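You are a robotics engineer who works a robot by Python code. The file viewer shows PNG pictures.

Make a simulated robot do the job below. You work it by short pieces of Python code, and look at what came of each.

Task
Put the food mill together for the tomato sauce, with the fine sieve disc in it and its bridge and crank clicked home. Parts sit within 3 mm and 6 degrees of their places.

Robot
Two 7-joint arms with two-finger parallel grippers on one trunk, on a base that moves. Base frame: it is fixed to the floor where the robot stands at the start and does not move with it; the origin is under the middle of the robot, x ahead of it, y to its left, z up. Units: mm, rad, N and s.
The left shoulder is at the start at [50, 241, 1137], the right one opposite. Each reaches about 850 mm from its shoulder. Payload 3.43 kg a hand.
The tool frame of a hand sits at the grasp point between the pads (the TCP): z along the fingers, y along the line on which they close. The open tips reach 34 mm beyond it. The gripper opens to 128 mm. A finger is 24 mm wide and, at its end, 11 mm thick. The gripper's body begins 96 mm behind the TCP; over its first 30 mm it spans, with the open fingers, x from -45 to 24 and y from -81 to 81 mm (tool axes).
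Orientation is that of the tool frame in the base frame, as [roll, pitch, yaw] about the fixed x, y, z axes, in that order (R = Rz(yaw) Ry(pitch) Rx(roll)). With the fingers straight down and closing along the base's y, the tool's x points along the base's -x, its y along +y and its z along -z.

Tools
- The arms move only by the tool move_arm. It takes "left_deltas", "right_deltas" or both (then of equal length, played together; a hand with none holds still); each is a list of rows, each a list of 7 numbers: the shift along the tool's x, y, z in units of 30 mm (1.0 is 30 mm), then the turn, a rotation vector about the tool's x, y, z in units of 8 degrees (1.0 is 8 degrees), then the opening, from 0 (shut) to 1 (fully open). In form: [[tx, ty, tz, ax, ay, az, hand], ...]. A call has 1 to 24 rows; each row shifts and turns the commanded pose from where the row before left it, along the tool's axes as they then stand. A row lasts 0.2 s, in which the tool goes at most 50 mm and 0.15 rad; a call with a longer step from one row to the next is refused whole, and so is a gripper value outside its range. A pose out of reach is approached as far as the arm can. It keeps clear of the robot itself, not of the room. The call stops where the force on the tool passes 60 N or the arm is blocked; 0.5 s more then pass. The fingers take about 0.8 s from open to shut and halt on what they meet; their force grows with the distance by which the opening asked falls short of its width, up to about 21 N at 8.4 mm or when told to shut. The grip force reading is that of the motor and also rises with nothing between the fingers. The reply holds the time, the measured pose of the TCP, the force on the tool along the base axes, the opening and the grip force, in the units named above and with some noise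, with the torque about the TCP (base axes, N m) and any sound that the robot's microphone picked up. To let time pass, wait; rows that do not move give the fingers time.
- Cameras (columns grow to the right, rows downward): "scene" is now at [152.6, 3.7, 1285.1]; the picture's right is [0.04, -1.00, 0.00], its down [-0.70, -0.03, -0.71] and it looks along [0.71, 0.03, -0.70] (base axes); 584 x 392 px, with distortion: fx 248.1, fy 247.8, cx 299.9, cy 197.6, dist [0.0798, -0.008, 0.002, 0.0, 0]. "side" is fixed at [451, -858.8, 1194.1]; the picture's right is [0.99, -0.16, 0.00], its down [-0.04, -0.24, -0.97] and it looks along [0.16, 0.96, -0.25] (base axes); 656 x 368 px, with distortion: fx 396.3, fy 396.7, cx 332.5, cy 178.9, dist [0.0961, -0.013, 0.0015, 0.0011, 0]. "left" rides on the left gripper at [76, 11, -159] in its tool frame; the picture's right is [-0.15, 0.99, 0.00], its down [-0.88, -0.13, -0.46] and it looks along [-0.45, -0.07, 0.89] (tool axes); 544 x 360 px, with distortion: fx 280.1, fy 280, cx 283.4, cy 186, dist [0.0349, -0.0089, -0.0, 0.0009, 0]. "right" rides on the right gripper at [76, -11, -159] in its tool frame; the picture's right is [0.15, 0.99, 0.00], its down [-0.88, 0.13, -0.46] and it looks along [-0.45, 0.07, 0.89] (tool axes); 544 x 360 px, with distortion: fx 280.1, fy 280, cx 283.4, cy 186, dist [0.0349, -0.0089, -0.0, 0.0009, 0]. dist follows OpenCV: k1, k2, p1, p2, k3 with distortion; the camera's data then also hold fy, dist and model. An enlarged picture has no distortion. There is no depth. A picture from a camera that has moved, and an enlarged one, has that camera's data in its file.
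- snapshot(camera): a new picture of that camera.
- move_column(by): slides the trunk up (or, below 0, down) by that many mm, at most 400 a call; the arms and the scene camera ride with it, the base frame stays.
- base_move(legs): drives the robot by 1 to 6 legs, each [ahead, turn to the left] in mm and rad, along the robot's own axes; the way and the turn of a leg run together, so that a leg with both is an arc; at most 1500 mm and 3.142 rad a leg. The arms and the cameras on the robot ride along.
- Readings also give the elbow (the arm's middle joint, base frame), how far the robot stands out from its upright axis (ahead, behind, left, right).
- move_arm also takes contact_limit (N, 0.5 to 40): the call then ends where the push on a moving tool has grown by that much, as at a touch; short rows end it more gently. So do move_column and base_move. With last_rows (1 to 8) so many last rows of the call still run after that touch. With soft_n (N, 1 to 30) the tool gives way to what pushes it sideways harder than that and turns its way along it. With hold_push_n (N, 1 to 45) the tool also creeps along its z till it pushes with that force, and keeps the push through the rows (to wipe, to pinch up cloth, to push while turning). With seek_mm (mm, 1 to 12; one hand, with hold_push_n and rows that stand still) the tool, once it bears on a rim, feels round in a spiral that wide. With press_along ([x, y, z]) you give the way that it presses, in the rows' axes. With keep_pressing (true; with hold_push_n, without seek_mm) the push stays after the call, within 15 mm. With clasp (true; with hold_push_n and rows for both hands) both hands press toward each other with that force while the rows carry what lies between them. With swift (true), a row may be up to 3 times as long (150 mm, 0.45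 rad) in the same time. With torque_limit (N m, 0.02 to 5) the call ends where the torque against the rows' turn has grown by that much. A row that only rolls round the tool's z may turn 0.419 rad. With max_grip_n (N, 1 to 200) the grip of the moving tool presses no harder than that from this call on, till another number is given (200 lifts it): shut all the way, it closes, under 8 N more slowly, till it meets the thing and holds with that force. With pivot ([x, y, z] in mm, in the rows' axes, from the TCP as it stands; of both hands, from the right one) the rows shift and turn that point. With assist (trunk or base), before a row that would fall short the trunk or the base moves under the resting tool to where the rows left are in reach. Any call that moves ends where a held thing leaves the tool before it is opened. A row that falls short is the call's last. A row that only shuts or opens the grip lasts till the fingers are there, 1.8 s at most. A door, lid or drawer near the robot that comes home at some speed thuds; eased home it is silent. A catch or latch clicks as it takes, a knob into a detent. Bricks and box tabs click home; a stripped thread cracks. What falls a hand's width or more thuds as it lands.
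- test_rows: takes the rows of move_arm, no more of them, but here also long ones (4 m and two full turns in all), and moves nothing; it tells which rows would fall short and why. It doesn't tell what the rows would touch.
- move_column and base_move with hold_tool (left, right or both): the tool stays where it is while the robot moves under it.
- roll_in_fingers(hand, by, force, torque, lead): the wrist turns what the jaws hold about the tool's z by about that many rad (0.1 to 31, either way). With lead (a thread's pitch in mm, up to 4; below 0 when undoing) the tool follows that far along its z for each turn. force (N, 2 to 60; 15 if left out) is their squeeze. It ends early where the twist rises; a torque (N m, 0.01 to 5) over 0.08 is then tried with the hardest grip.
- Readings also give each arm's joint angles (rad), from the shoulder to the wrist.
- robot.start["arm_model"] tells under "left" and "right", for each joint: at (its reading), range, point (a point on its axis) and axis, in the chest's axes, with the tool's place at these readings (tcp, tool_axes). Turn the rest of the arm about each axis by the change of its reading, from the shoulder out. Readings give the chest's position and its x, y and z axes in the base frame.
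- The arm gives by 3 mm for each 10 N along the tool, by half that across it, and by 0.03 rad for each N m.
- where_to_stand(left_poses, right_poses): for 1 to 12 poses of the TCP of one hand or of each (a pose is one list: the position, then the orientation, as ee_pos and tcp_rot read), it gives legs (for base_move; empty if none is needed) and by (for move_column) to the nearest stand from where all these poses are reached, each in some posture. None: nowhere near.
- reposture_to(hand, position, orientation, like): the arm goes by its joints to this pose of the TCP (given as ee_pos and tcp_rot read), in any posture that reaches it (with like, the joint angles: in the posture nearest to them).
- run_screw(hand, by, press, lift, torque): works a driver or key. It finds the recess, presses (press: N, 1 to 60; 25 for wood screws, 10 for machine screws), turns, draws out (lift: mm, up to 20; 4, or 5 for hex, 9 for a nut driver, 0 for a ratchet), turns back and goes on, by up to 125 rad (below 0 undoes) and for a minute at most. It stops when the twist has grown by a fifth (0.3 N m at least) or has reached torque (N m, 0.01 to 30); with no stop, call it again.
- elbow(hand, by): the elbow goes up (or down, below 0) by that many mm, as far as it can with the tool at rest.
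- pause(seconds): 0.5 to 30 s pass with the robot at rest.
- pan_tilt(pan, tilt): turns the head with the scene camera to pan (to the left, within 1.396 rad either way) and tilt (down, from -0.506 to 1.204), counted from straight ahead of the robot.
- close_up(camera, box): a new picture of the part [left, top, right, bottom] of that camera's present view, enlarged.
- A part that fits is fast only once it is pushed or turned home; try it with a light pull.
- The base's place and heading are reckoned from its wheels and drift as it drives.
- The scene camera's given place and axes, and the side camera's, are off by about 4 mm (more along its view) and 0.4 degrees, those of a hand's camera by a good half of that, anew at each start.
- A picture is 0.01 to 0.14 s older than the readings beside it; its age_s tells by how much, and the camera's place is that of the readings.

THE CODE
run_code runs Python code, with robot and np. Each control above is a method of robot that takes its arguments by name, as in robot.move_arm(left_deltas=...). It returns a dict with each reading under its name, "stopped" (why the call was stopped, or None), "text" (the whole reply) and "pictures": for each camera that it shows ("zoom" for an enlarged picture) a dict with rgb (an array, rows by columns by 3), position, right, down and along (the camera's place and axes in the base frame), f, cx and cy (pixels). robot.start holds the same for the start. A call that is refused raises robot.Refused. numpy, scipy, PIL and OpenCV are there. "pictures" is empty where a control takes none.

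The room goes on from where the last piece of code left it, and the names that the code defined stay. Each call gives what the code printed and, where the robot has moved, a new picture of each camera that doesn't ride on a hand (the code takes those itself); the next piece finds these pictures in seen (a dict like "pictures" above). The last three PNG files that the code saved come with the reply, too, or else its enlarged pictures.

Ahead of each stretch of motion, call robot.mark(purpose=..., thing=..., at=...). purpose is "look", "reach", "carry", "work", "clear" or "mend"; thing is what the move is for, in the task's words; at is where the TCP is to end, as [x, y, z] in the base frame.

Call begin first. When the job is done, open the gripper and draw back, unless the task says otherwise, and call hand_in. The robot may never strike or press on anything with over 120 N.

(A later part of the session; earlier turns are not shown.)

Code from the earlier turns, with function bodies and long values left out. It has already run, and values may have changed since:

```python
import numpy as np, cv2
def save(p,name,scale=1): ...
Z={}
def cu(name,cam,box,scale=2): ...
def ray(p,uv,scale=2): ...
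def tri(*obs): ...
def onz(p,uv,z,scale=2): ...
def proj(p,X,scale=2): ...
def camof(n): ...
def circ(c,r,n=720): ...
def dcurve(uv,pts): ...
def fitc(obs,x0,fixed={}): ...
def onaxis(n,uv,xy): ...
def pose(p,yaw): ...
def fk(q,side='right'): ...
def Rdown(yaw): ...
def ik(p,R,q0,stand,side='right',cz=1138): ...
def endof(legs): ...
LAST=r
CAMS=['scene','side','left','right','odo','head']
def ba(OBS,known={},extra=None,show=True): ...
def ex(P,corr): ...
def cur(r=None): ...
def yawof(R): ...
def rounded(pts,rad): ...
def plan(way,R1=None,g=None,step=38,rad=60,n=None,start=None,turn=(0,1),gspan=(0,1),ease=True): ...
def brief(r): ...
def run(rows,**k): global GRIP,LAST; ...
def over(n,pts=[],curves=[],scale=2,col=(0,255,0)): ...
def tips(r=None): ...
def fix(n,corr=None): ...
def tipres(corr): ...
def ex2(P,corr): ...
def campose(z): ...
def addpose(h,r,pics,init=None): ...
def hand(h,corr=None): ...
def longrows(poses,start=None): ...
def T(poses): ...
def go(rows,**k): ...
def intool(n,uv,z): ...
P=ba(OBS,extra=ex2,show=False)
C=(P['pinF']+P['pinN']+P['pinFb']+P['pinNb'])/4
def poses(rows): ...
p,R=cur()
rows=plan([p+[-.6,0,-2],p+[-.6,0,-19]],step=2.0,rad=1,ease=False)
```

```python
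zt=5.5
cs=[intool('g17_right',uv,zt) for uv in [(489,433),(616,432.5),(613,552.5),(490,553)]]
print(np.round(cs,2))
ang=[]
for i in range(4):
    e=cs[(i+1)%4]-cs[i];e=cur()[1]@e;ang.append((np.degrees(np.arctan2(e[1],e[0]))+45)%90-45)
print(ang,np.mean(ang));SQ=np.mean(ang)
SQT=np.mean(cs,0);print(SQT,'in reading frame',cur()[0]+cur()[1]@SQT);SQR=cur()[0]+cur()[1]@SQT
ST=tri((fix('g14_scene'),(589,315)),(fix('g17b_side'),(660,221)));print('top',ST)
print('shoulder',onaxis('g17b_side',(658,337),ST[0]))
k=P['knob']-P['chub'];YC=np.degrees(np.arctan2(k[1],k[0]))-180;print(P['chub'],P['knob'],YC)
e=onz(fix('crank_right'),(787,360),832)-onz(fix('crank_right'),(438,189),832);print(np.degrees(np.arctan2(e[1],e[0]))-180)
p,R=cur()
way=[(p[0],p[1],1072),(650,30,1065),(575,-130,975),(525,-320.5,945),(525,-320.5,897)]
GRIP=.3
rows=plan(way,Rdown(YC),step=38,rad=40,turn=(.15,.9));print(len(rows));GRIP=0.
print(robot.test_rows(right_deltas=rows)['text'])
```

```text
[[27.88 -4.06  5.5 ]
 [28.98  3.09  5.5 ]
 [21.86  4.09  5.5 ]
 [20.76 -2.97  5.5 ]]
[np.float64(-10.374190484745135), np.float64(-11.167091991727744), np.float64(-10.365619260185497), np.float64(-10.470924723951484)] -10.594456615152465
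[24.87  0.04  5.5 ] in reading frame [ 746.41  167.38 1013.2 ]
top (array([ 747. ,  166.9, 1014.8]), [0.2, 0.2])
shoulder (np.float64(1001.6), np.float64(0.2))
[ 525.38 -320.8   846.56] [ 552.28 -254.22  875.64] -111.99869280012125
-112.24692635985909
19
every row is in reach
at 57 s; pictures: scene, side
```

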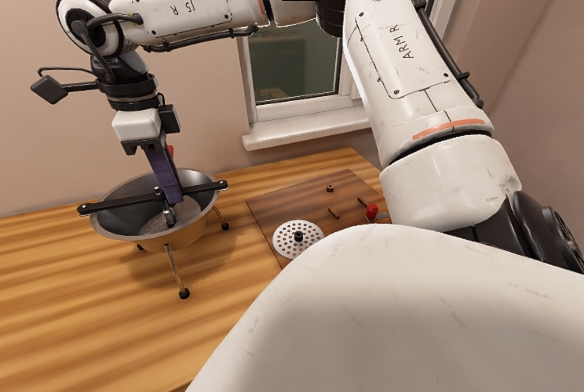

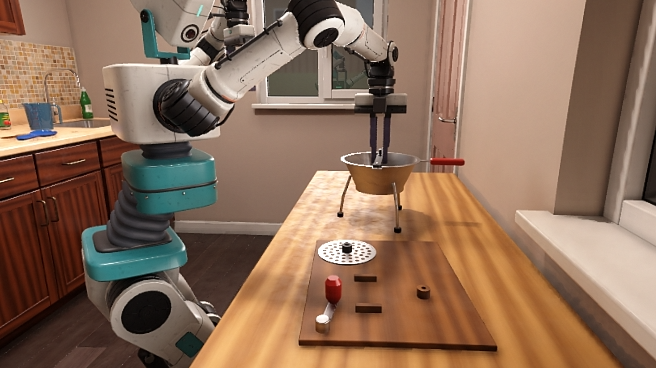

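```python
robot.mark(purpose='clear',thing='bridge',at=[738,144,1065])
run([[0,0,0,0,0,0,.22],[0,0,0,0,0,0,.3]])
robot.mark(purpose='reach',thing='crank',at=[525,-320,866])
p,R=cur()
way=[(p[0],p[1],1075),(650,30,1065),(575,-130,975),(524.5,-320,945),(524.5,-320,897)]
rows=plan(way,Rdown(-112.1),step=38,rad=35,turn=(.15,.9))
r=go(rows)
cu('g18_right','right',[190,10,390,200]);cu('g18_side','side',[285,265,385,345]);cu('g18_scene','scene',[120,165,205,225])
addpose('h18',LAST,['g18_right'],'h12');CAMS.remove('h18');print(hand('h18')[0],hand('h18')[1][:,2]*57.3,yawof(hand('h18')[1]))
```

```text
t 58.0 stop None pos [ 738.3  144.  1018.8] yaw -109.18 zaxis [ 0.03 -0.01] F [0.4, -0.8, 0.5] T [-0.02, 0.04, -0.01] open 38.0 grip 0.0 q [-0.778, 2.429, 0.728, 1.529, -0.981, 1.377, -0.298] chest [156.6, 211.2, 1138.4]
   >> right_mean force: [-0.16, 0.15, -0.22]
   >> right joints allow a turn about the tool's z of: [3.316, -2.793]
t 63.1 stop None pos [ 522.3 -321.2  896.2] yaw -112.33 zaxis [ 0.08 -0.03] F [-0.2, 0.6, -0.1] T [0.01, -0.01, -0.02] open 38.0 grip 0.1 q [-1.042, 0.796, 1.459, 1.843, -1.864, 1.927, -1.285] chest [156.6, 211.2, 1138.0]
   >> right joints allow a turn about the tool's z of: [4.189, -1.745]
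[ 524.62 -322.79  895.26] [ -0.08  -0.09 -57.3 ] -112.42395272478863
at 63 s; pictures: scene, side, g18_right.png, g18_side.png, g18_scene.png
```

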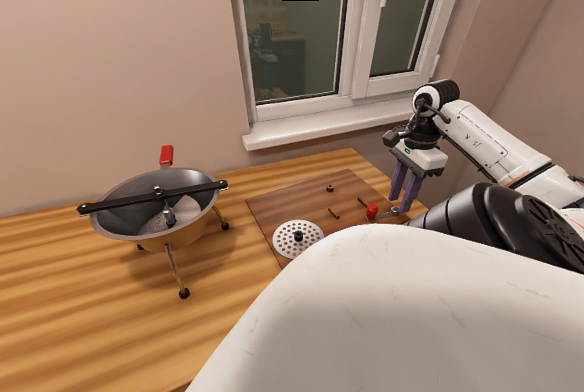

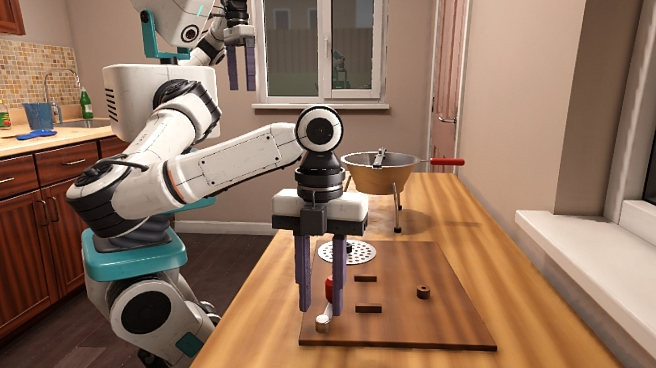

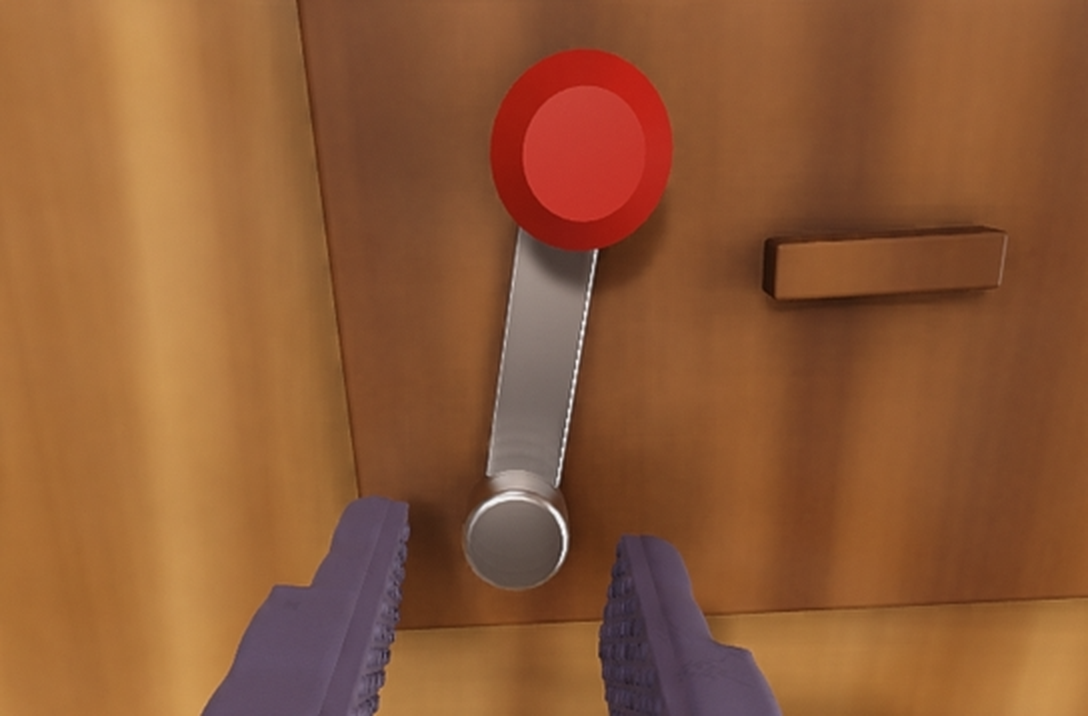

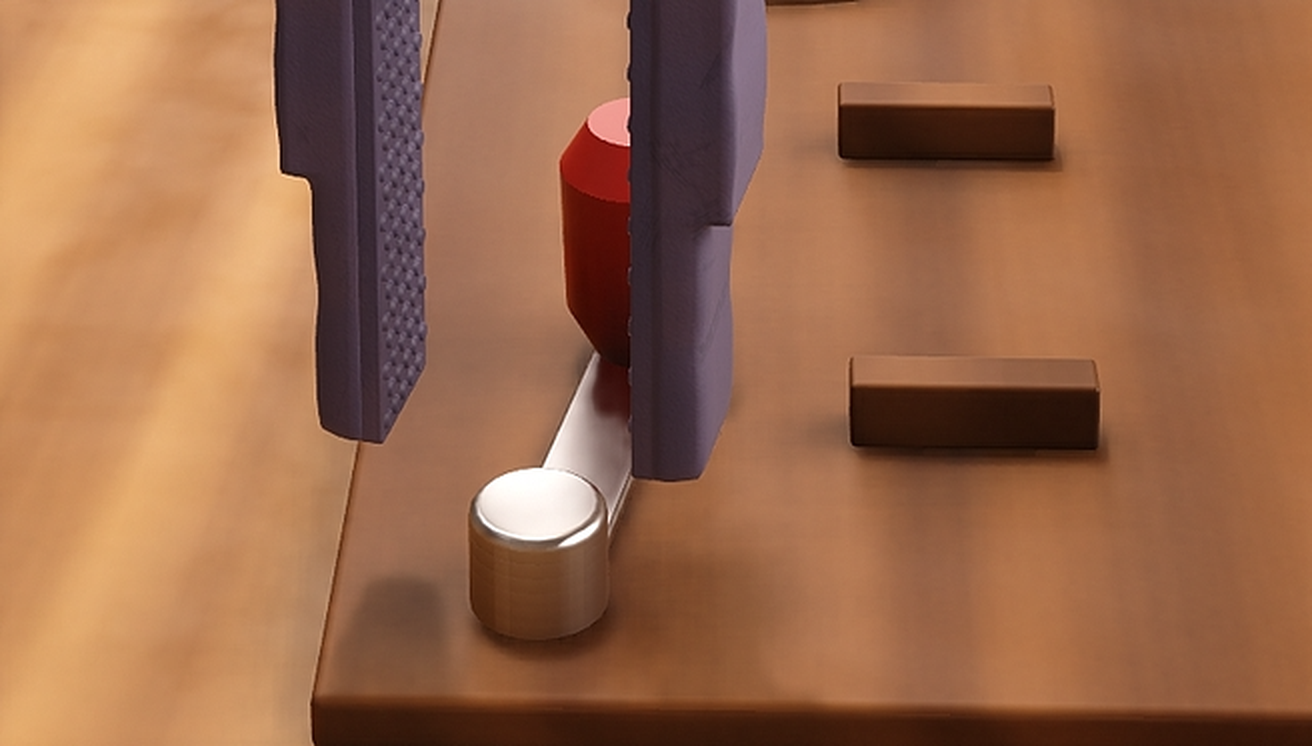

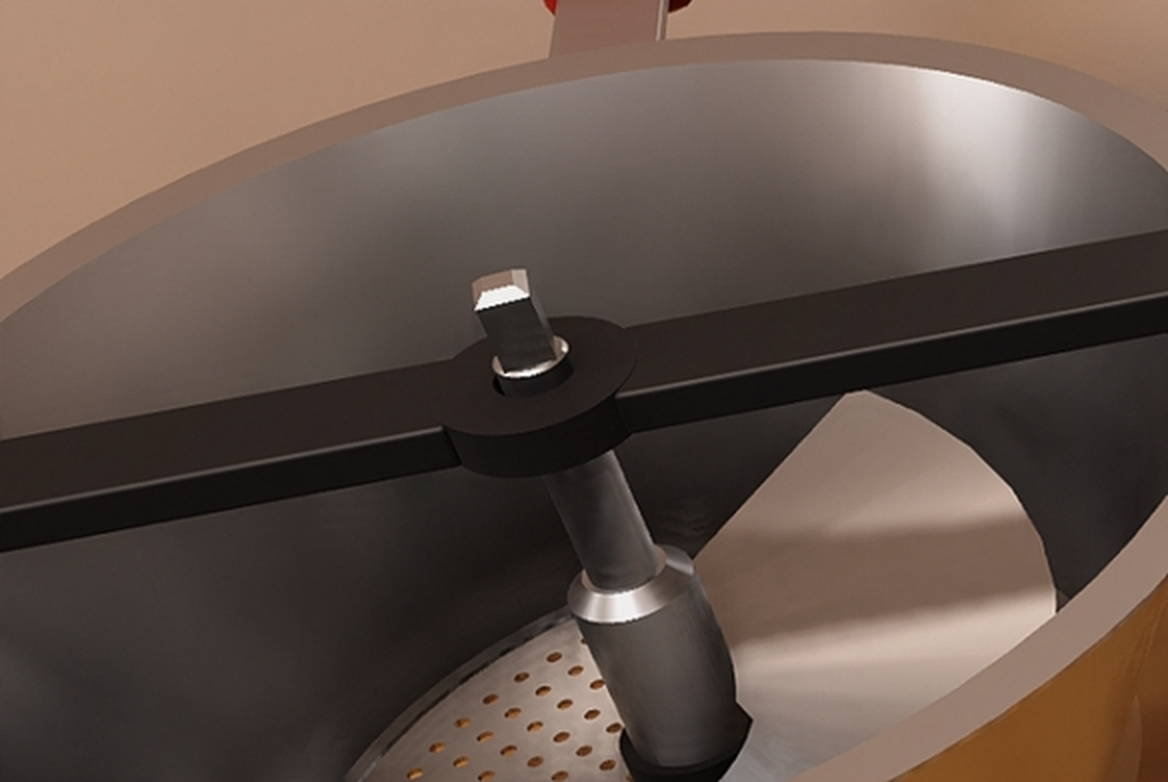

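```python
p,R=cur()
zt=895.6
a=intool('g18_right',(516.5,541),zt-845.6);k=intool('g18_right',(584,154),zt-875.6);print(a,k,np.linalg.norm((k-a)[:2]))
d=R@np.array([a[0],a[1],0])+[0,0,866.3-zt];print(d)
rows=plan([p+[d[0],d[1],-12],p+d],step=10,rad=8)
r=go(rows+[[0,0,0,0,0,0,0.]])
cu('g19_right','right',[190,10,390,200]);cu('g19_side','side',[285,265,385,345]);cu('g19_scene','scene',[350,180,420,230])
addpose('h19',LAST,['g19_right'],'h12');CAMS.remove('h19');print(hand('h19')[0],hand('h19')[1][:,2]*57.3,yawof(hand('h19')[1]))
```

```text
[ 1.45  1.55 50.  ] [73.63  0.79 20.  ] 72.18072339731998
[  1.99   0.75 -29.3 ]
t 65.2 stop None pos [ 526.8 -319.9  868.3] yaw -112.33 zaxis [-0.03  0.01] F [0.9, -0.5, -1.0] T [0.01, 0.01, 0.0] open 21.0 grip 20.9 q [-1.028, 0.777, 1.374, 1.834, -1.895, 1.854, -1.286] chest [156.6, 211.1, 1138.0]
   >> right joints allow a turn about the tool's z of: [4.363, -1.745]
[ 528.29 -321.69  866.92] [ -0.08  -0.06 -57.3 ] -112.45750236398564
at 65 s; pictures: scene, side, g19_right.png, g19_side.png, g19_scene.png
```

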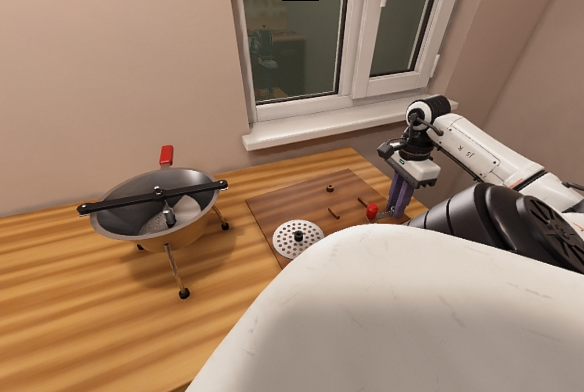

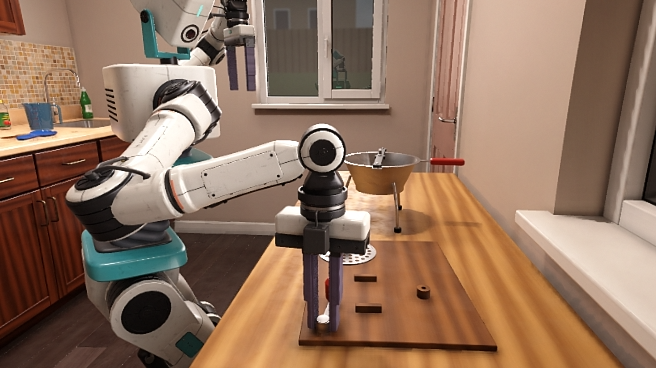

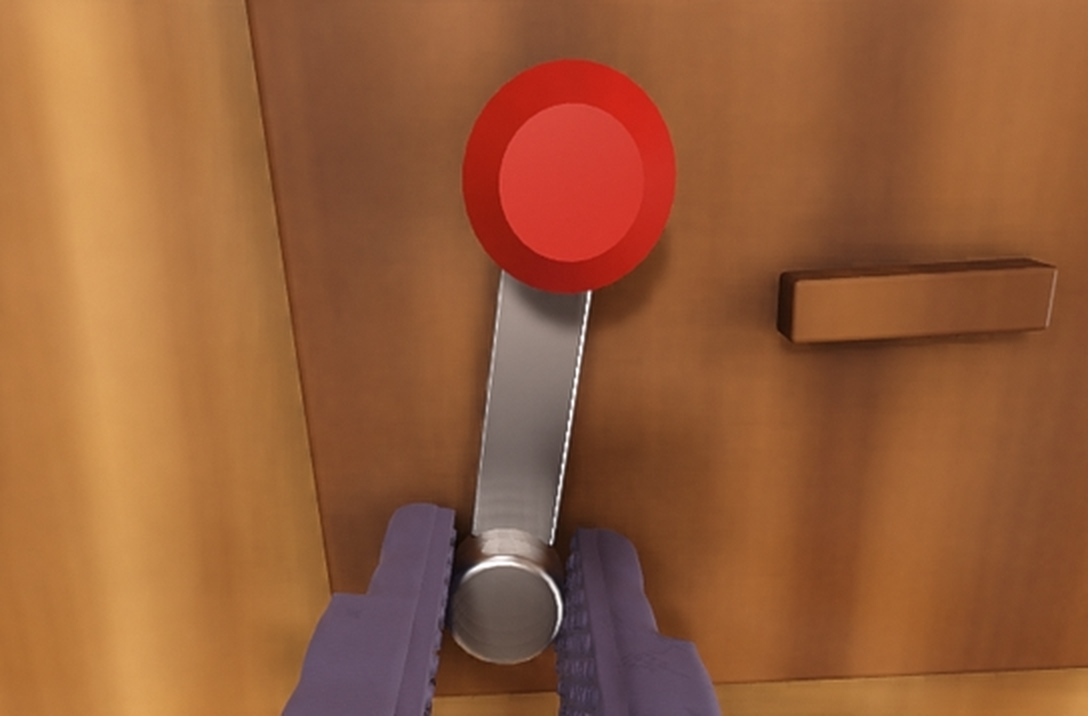

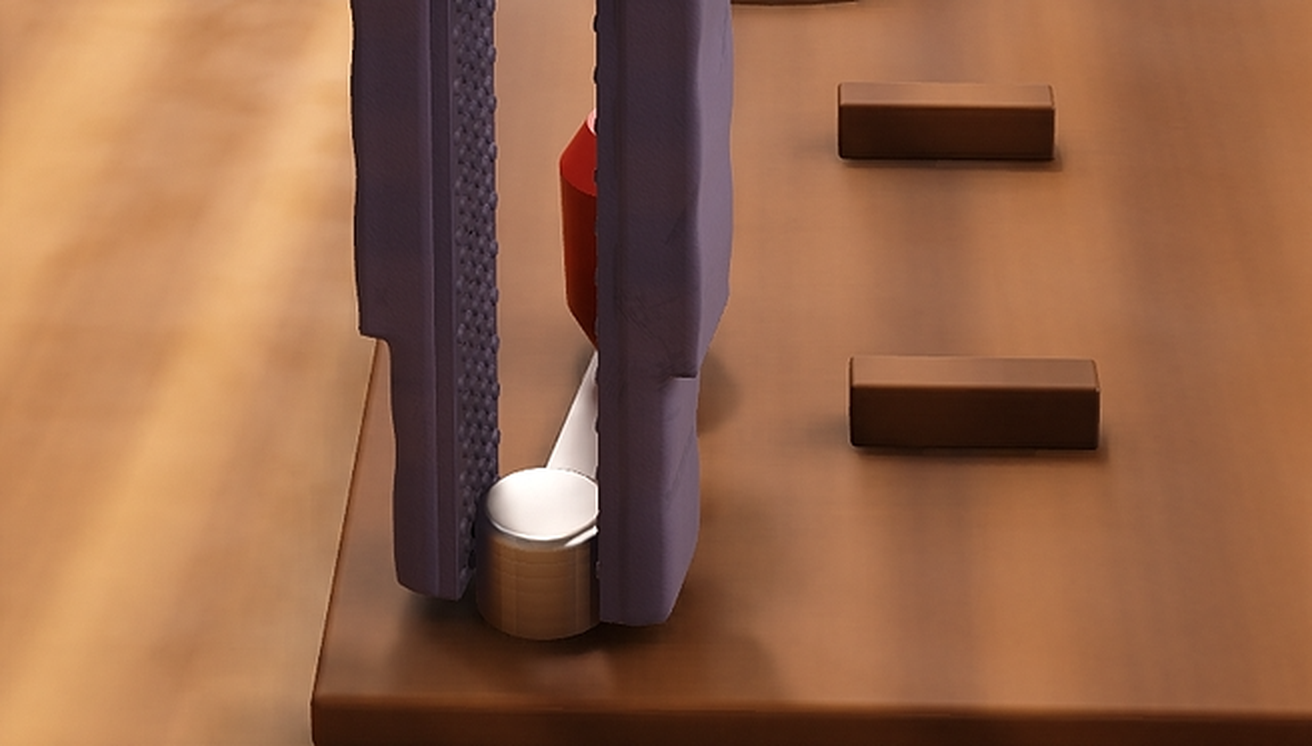

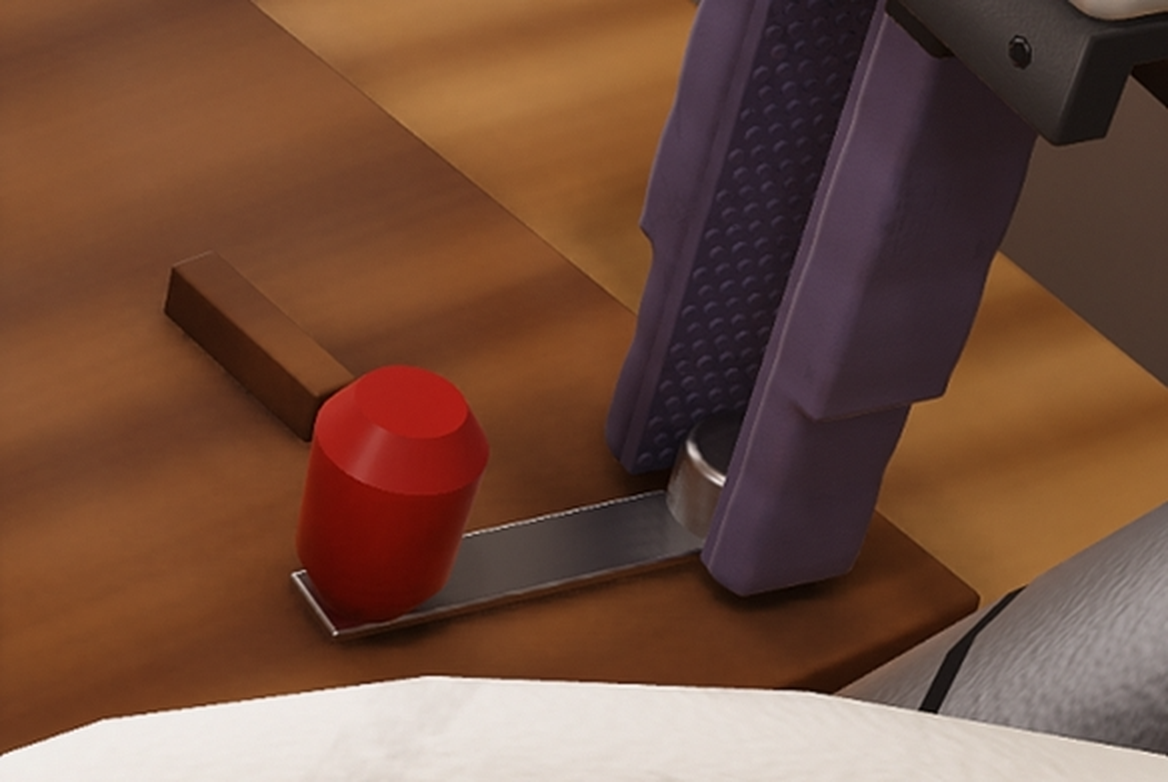

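```python
zt=867.4
a=intool('g19_right',(506,610),zt-845.6);k=intool('g19_right',(571.5,182),zt-875.6);print(a,k,np.linalg.norm((k-a)[:2]))
off=-np.degrees(np.arctan2((k-a)[1],(k-a)[0]));print('arm heading minus tool x heading',off)
YK=SQ-90-off;print(YK)
p,R=cur();t=SQR-Rdown(YK)@np.array([a[0],a[1],0]);print(t)
way=[(p[0],p[1],945),(565,-130,1000),(630,0,1082),(t[0],t[1],1082),(t[0],t[1],1058)]
rows=plan(way,Rdown(YK),step=34,rad=35,turn=(.2,.9));print(len(rows))
print(robot.test_rows(right_deltas=rows)['text'])
assert all((a+Q@[88,0,38])[2]>1017 or np.linalg.norm((a+Q@[88,0,38])[:2]-C[:2])>145 for a,Q in poses(rows))
robot.mark(purpose='carry',thing='crank',at=[747,168,1040])
r=go(rows)
cu('g20_right','right',[190,10,390,200]);cu('g20_side','side',[355,130,405,166]);cu('g20_scene','scene',[105,150,200,215])
addpose('h20',LAST,['g20_right'],'h10');CAMS.remove('h20');print(hand('h20')[0],hand('h20')[1][:,2]*57.3,yawof(hand('h20')[1]))
```

```text
[-1.33  0.1  21.8 ] [70.88 -1.87 -8.2 ] 72.24403723424633
arm heading minus tool x heading 1.5622483392945474
-102.15670495444701
[ 746.6  168.7 1013.2]
22
right hand would fall short: row 6, 8, 11, 13 (row 6: joint 1, 6 at its end (1 is at the shoulder); short by 22.0 mm and 0.017 rad; another posture of the arm reaches the last pose; with assist the robot looks for a place from which the rows are in reach)
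Traceback (most recent call last):
  File "code44", line 11, in <module>
    r=go(rows)
  File "code28", line 3, in go
    if 'every row is in reach' not in t: raise RuntimeError(t)
                                         ^^^^^^^^^^^^^^^^^^^^^
RuntimeError: right hand would fall short: row 6, 8, 11, 13 (row 6: joint 1, 6 at its end (1 is at the shoulder); short by 22.0 mm and 0.017 rad; another posture of the arm reaches the last pose; with assist the robot looks for a place from which the rows are in reach)
at 65 s; pictures: scene, side
```

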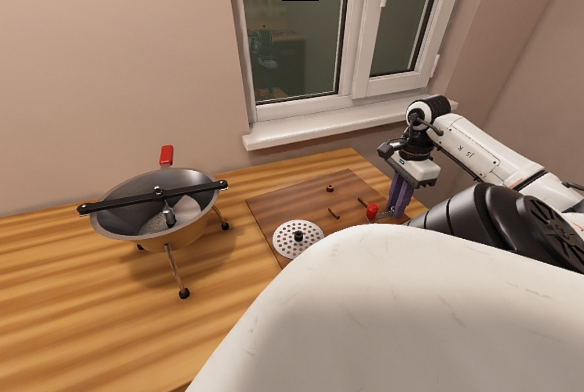

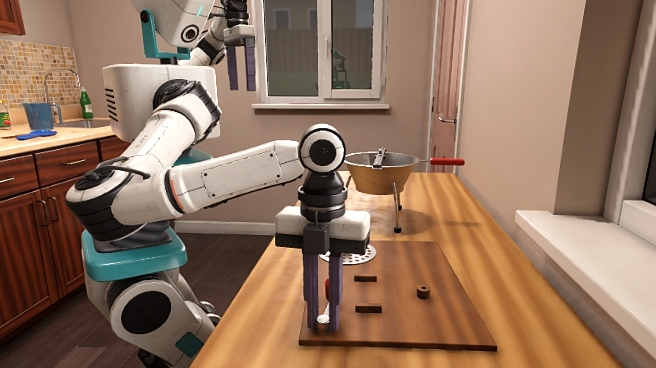

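```python
p,R=cur()
end=[(t[0],t[1],1080),(t[0],t[1],1058)]
cands={
'a':[(p[0],p[1],915),(575,-130,960),(640,0,1075)],
'b':[(p[0],p[1],915),(600,-160,930),(650,-20,1075)],
'c':[(p[0],p[1],912),(640,-200,930),(700,-100,1000),(720,-40,1078)],
'd':[(p[0],p[1],912),(570,-150,925),(600,-40,1000),(640,10,1078)],
'e':[(p[0],p[1],912),(690,-150,925),(730,-60,1078)],
'f':[(p[0],p[1],912),(560,-100,925),(600,10,1078)],
}
CR_={}
for n,wy in cands.items():
    rows=plan(wy+end,Rdown(YK),step=35,rad=45,turn=(.2,.9));CR_[n]=rows
    ok=all((a_+Q@[88,0,38])[2]>1017 or np.linalg.norm((a_+Q@[88,0,38])[:2]-C[:2])>145 for a_,Q in poses(rows))
    print(n,len(rows),ok,robot.test_rows(right_deltas=rows[:24])['text'])
```

```text
a 20 False every row is in reach
b 21 True every row is in reach
c 21 True every row is in reach
d 21 False every row is in reach
e 22 True every row is in reach
f 21 True every row is in reach
at 65 s; pictures: scene, side
```

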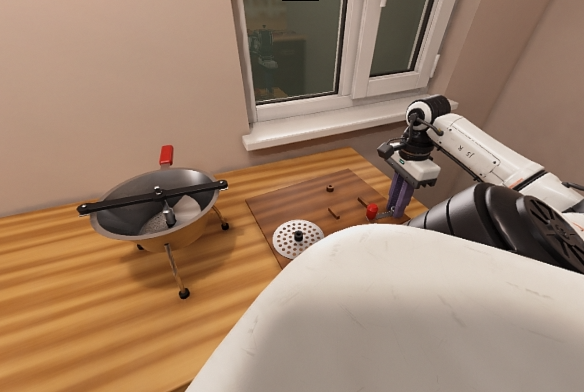

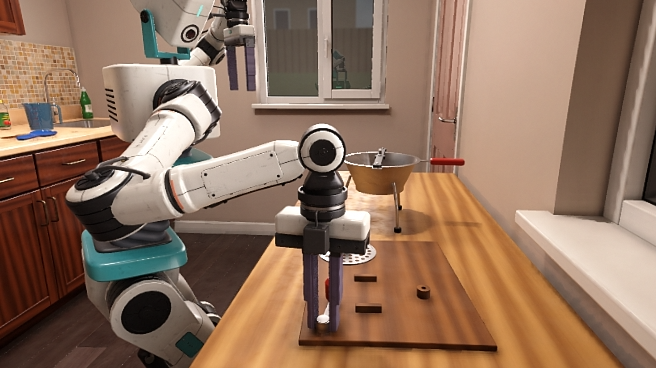

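```python
robot.mark(purpose='carry',thing='crank',at=[747,168,1040])
r=go(CR_['b'])
cu('g20_right','right',[190,10,390,200]);cu('g20_side','side',[355,130,405,166]);cu('g20_scene','scene',[105,150,200,215])
addpose('h20',LAST,['g20_right'],'h10');CAMS.remove('h20');print(hand('h20')[0],hand('h20')[1][:,2]*57.3,yawof(hand('h20')[1]))
```

```text
t 69.8 stop None pos [ 745.2  168.3 1055.3] yaw -102.19 zaxis [-0.26 -0.24] F [0.1, -0.1, -1.1] T [-0.07, 0.02, 0.0] open 21.0 grip 21.2 q [-0.916, 2.442, 1.025, 1.393, -1.079, 1.581, -0.37] chest [157.0, 211.6, 1136.7]
   >> right joints allow a turn about the tool's z of: [3.491, -2.618]
[ 746.36  168.94 1054.63] [ -0.27  -0.36 -57.3 ] -102.14823461640987
at 70 s; pictures: scene, side, g20_right.png, g20_side.png, g20_scene.png
```

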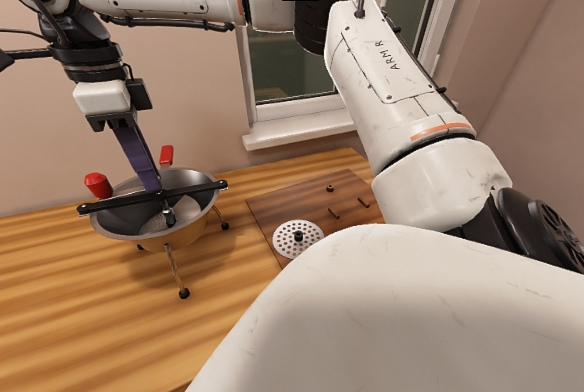

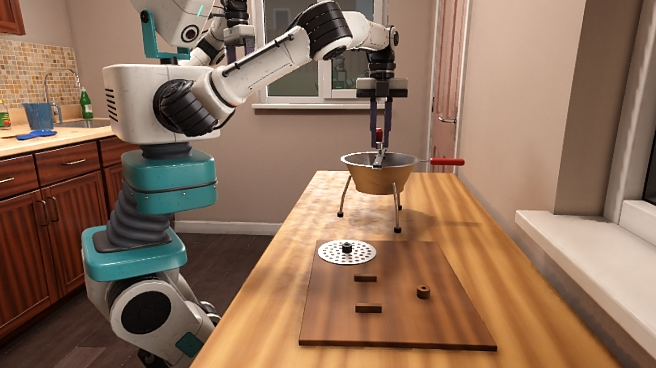

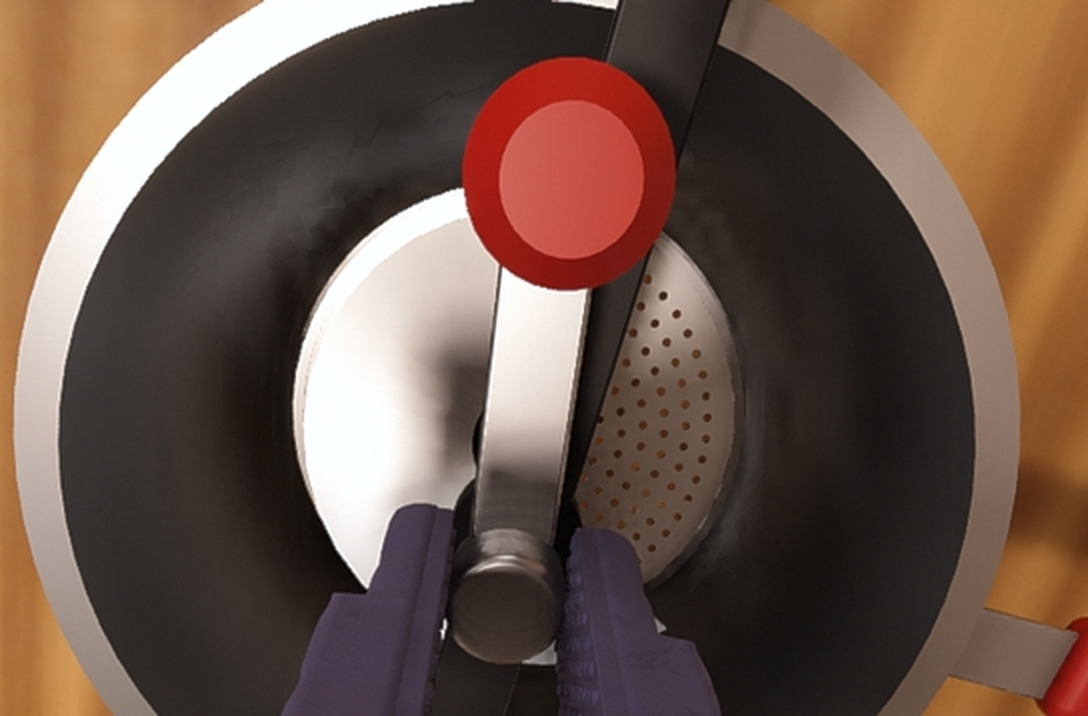

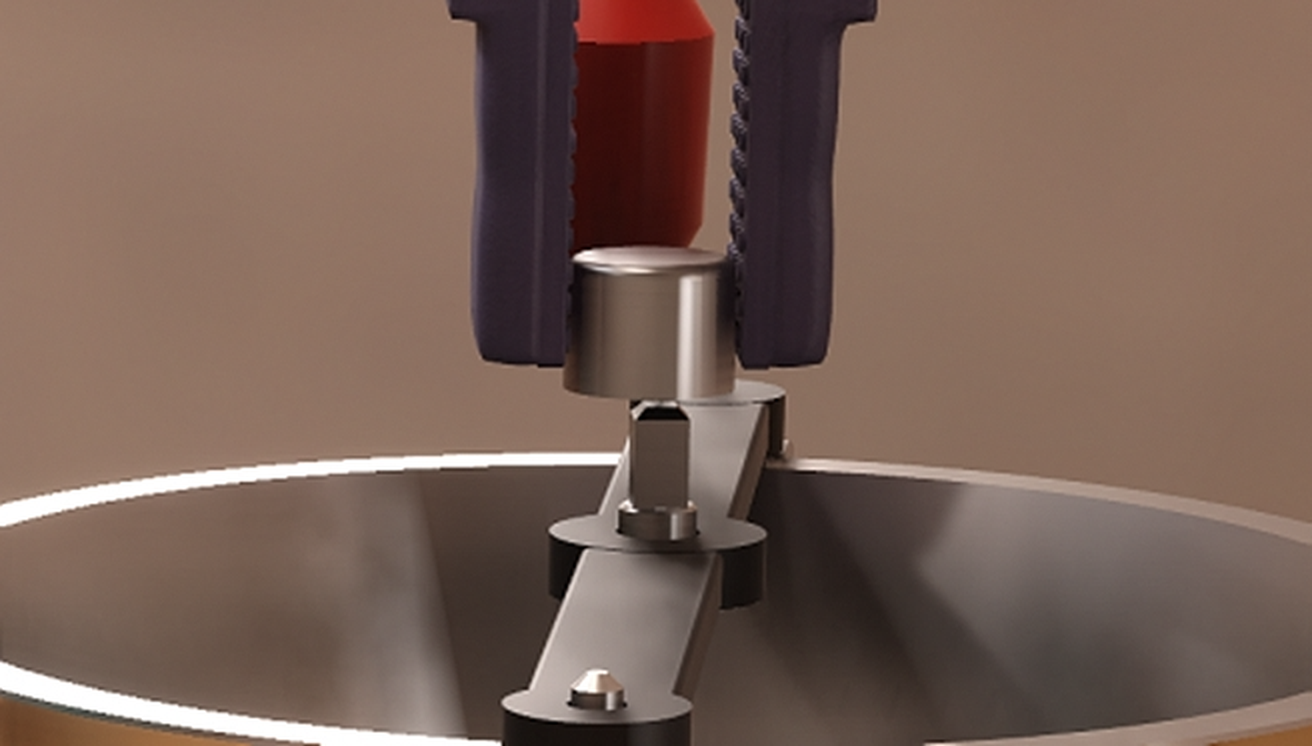

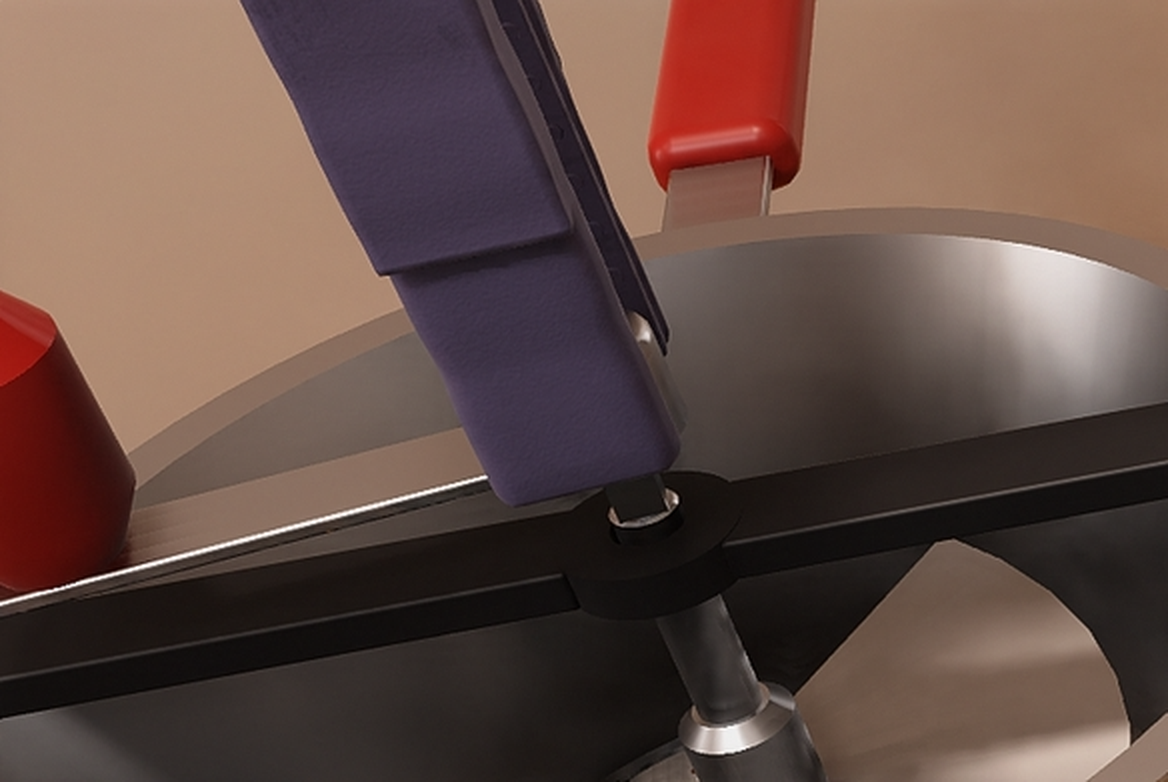

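```python
sh=tri((fix('g20_scene'),(643,507)),(fix('g20_side'),(657.5,507)));print('shoulder',sh,ST)
top=ST[0]
def sd(n,uv,xy):
    c,d=ray(fix(n),uv);nn=np.array([d[1],-d[0]]);nn/=np.linalg.norm(nn);return (c[:2]-xy[:2])@nn,nn
A_=[];b_=[]
for n,uv,rr in [('g20_side',(563,384),-11),('g20_side',(735,388),11),('g20_scene',(688,425),11),('g20_scene',(668,371),11)]:
    s1,nn=sd(n,uv,top);print(n,s1);A_.append(nn);b_.append(s1-rr)
print('hub - square',np.linalg.lstsq(np.array(A_),np.array(b_),rcond=None)[0])
x,res_=fitc([('g20_right',[(58,430),(975,430),(475,2),(718,44),(158,714),(200,121),(870,160),(868,712)])],[747,167,989.5,97],{3:97.2});print(x,res_)
ph,Rh=hand('h20');a=intool('g20_right',(506,610),21.8);k=intool('g20_right',(571.5,179),-8.2);print('hub',ph+Rh@[a[0],a[1],38],k)
e=Rh@(k-a);print('arm heading',np.degrees(np.arctan2(e[1],e[0])))
```

```text
shoulder (array([ 747.2,  167.3, 1001.3]), [0.2, 0.2]) (array([ 747. ,  166.9, 1014.8]), [0.2, 0.2])
g20_side -12.310099025010594
g20_side 9.700256878029318
g20_scene 9.941883957693507
g20_scene 10.287462679782337
hub - square [-1.08  0.97]
[747.42 167.21 987.84  97.2 ] [ 1.3  3.2 -2.2  0.4  1.6 -1.1  1.4 -4.9  0. ]
hub [ 746.    167.37 1016.64] [71.21 -1.93 -8.2 ]
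arm heading 79.37520620224664
at 70 s; pictures: none, as the robot has not moved
```

```python
p,R=cur()
robot.mark(purpose='work',thing='crank',at=[746.4,167.7,1040])
rows=plan([p+[1.2,-.6,-.6],p+[1.2,-.6,-19]],step=1.7,rad=.3,ease=False)
r=go(rows,contact_limit=8)
cu('g21_right','right',[190,10,390,200]);cu('g21_side','side',[355,130,405,166]);cu('g21_scene','scene',[85,150,200,225])
```

```text
t 72.5 stop None pos [ 744.7  169.2 1040.5] yaw -102.19 zaxis [0.27 0.  ] F [3.0, -0.4, 4.9] T [0.03, -0.14, 0.0] open 21.0 grip 21.1 q [-0.93, 2.429, 1.009, 1.422, -1.094, 1.538, -0.36] chest [156.8, 211.7, 1136.8]
   >> right joints allow a turn about the tool's z of: [3.491, -2.618]
   >> heard: snap
at 73 s; pictures: scene, side, g21_right.png, g21_side.png, g21_scene.png
```

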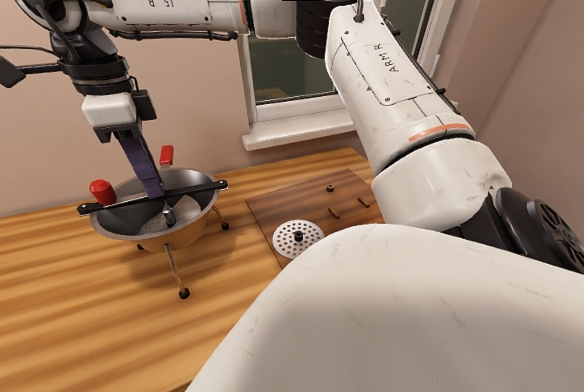

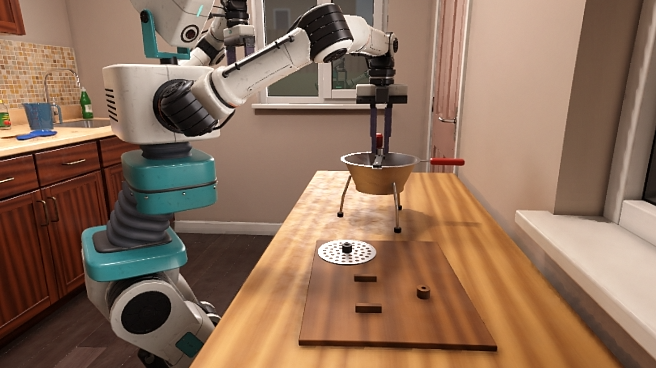

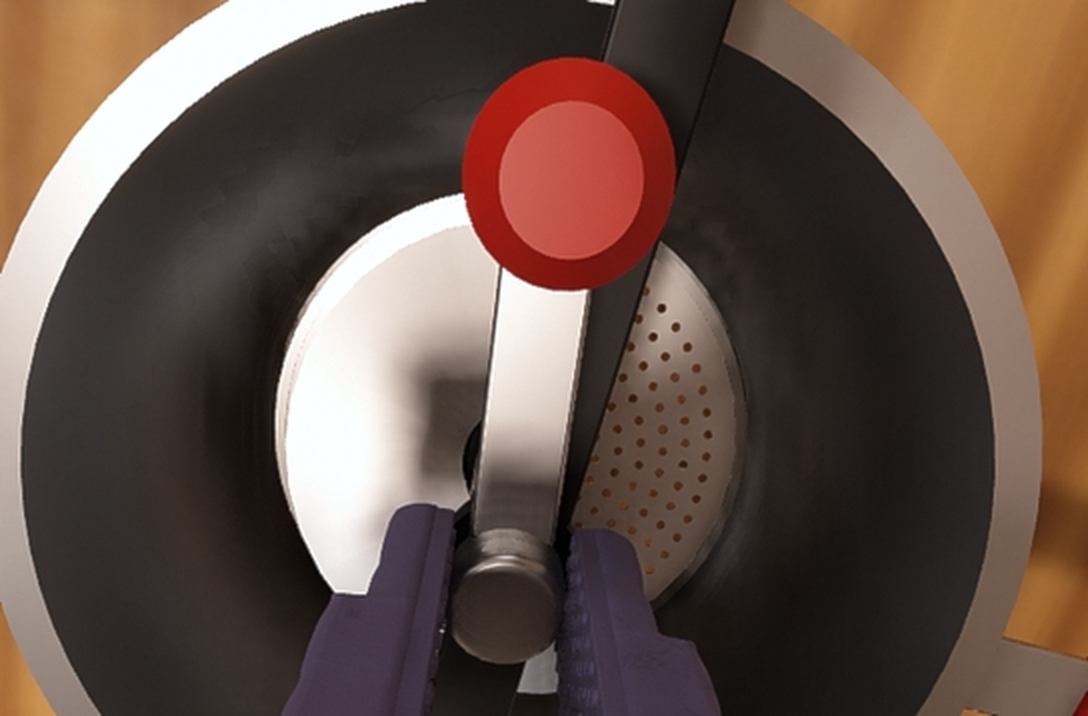

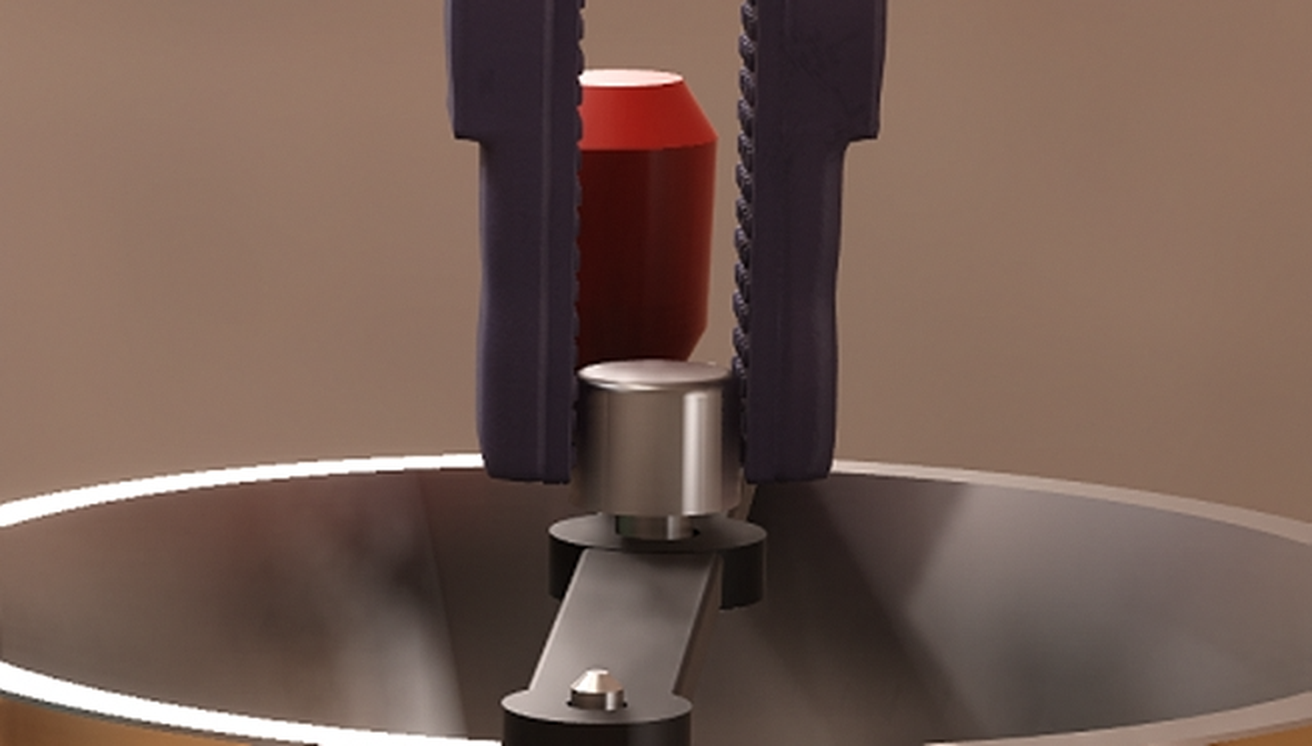

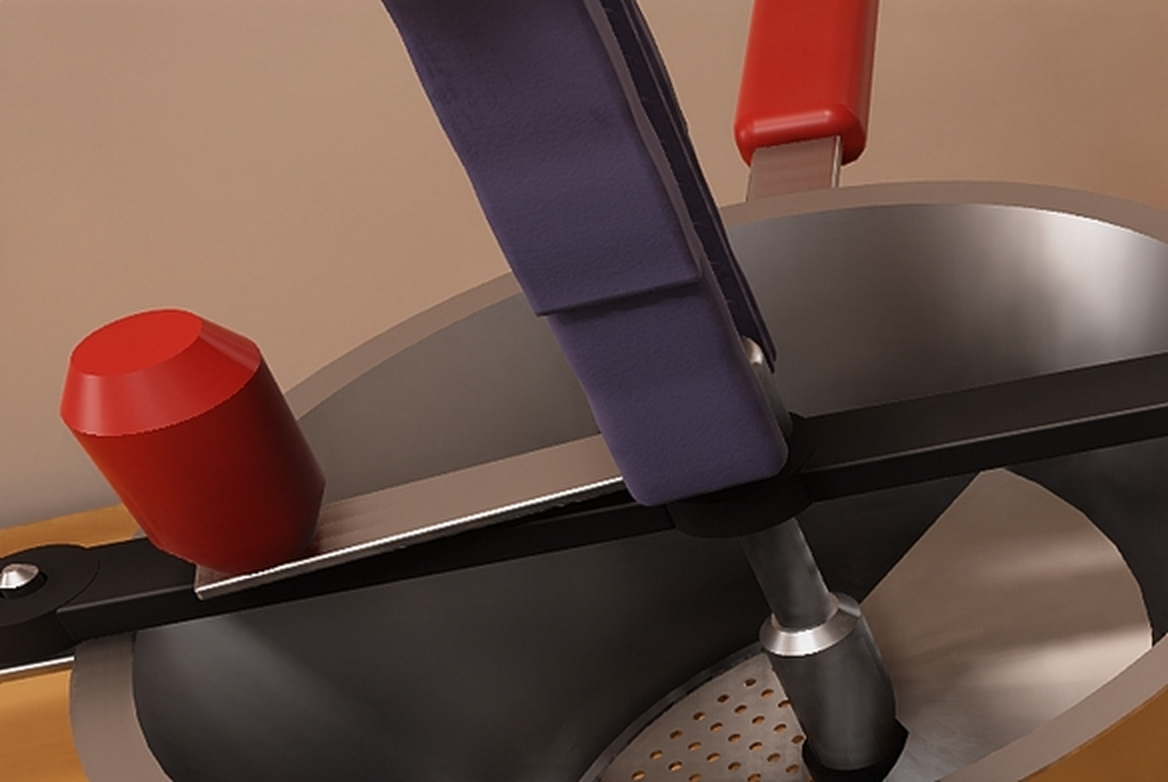

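```python
robot.mark(purpose='work',thing='crank',at=[745,169,1043])
r=run([[0,0,-1.2/30,0,0,0,0.]]*5+[[0,0,0,0,0,0,0.]]*2,contact_limit=9)
cu('g22_side','side',[355,130,405,166]);cu('g22_scene','scene',[85,150,200,225])
```

```text
t 74.2 stop None pos [ 746.6  168.7 1042.2] yaw -102.14 zaxis [-0.25 -0.18] F [0.2, 0.6, -2.3] T [-0.02, -0.03, -0.02] open 21.0 grip 21.8 q [-0.93, 2.436, 1.007, 1.408, -1.086, 1.548, -0.368] chest [157.1, 211.7, 1136.7]
   >> right_mean force: [0.67, 0.46, -2.53]
   >> right joints allow a turn about the tool's z of: [3.491, -2.618]
at 74 s; pictures: scene, side, g22_side.png, g22_scene.png
```

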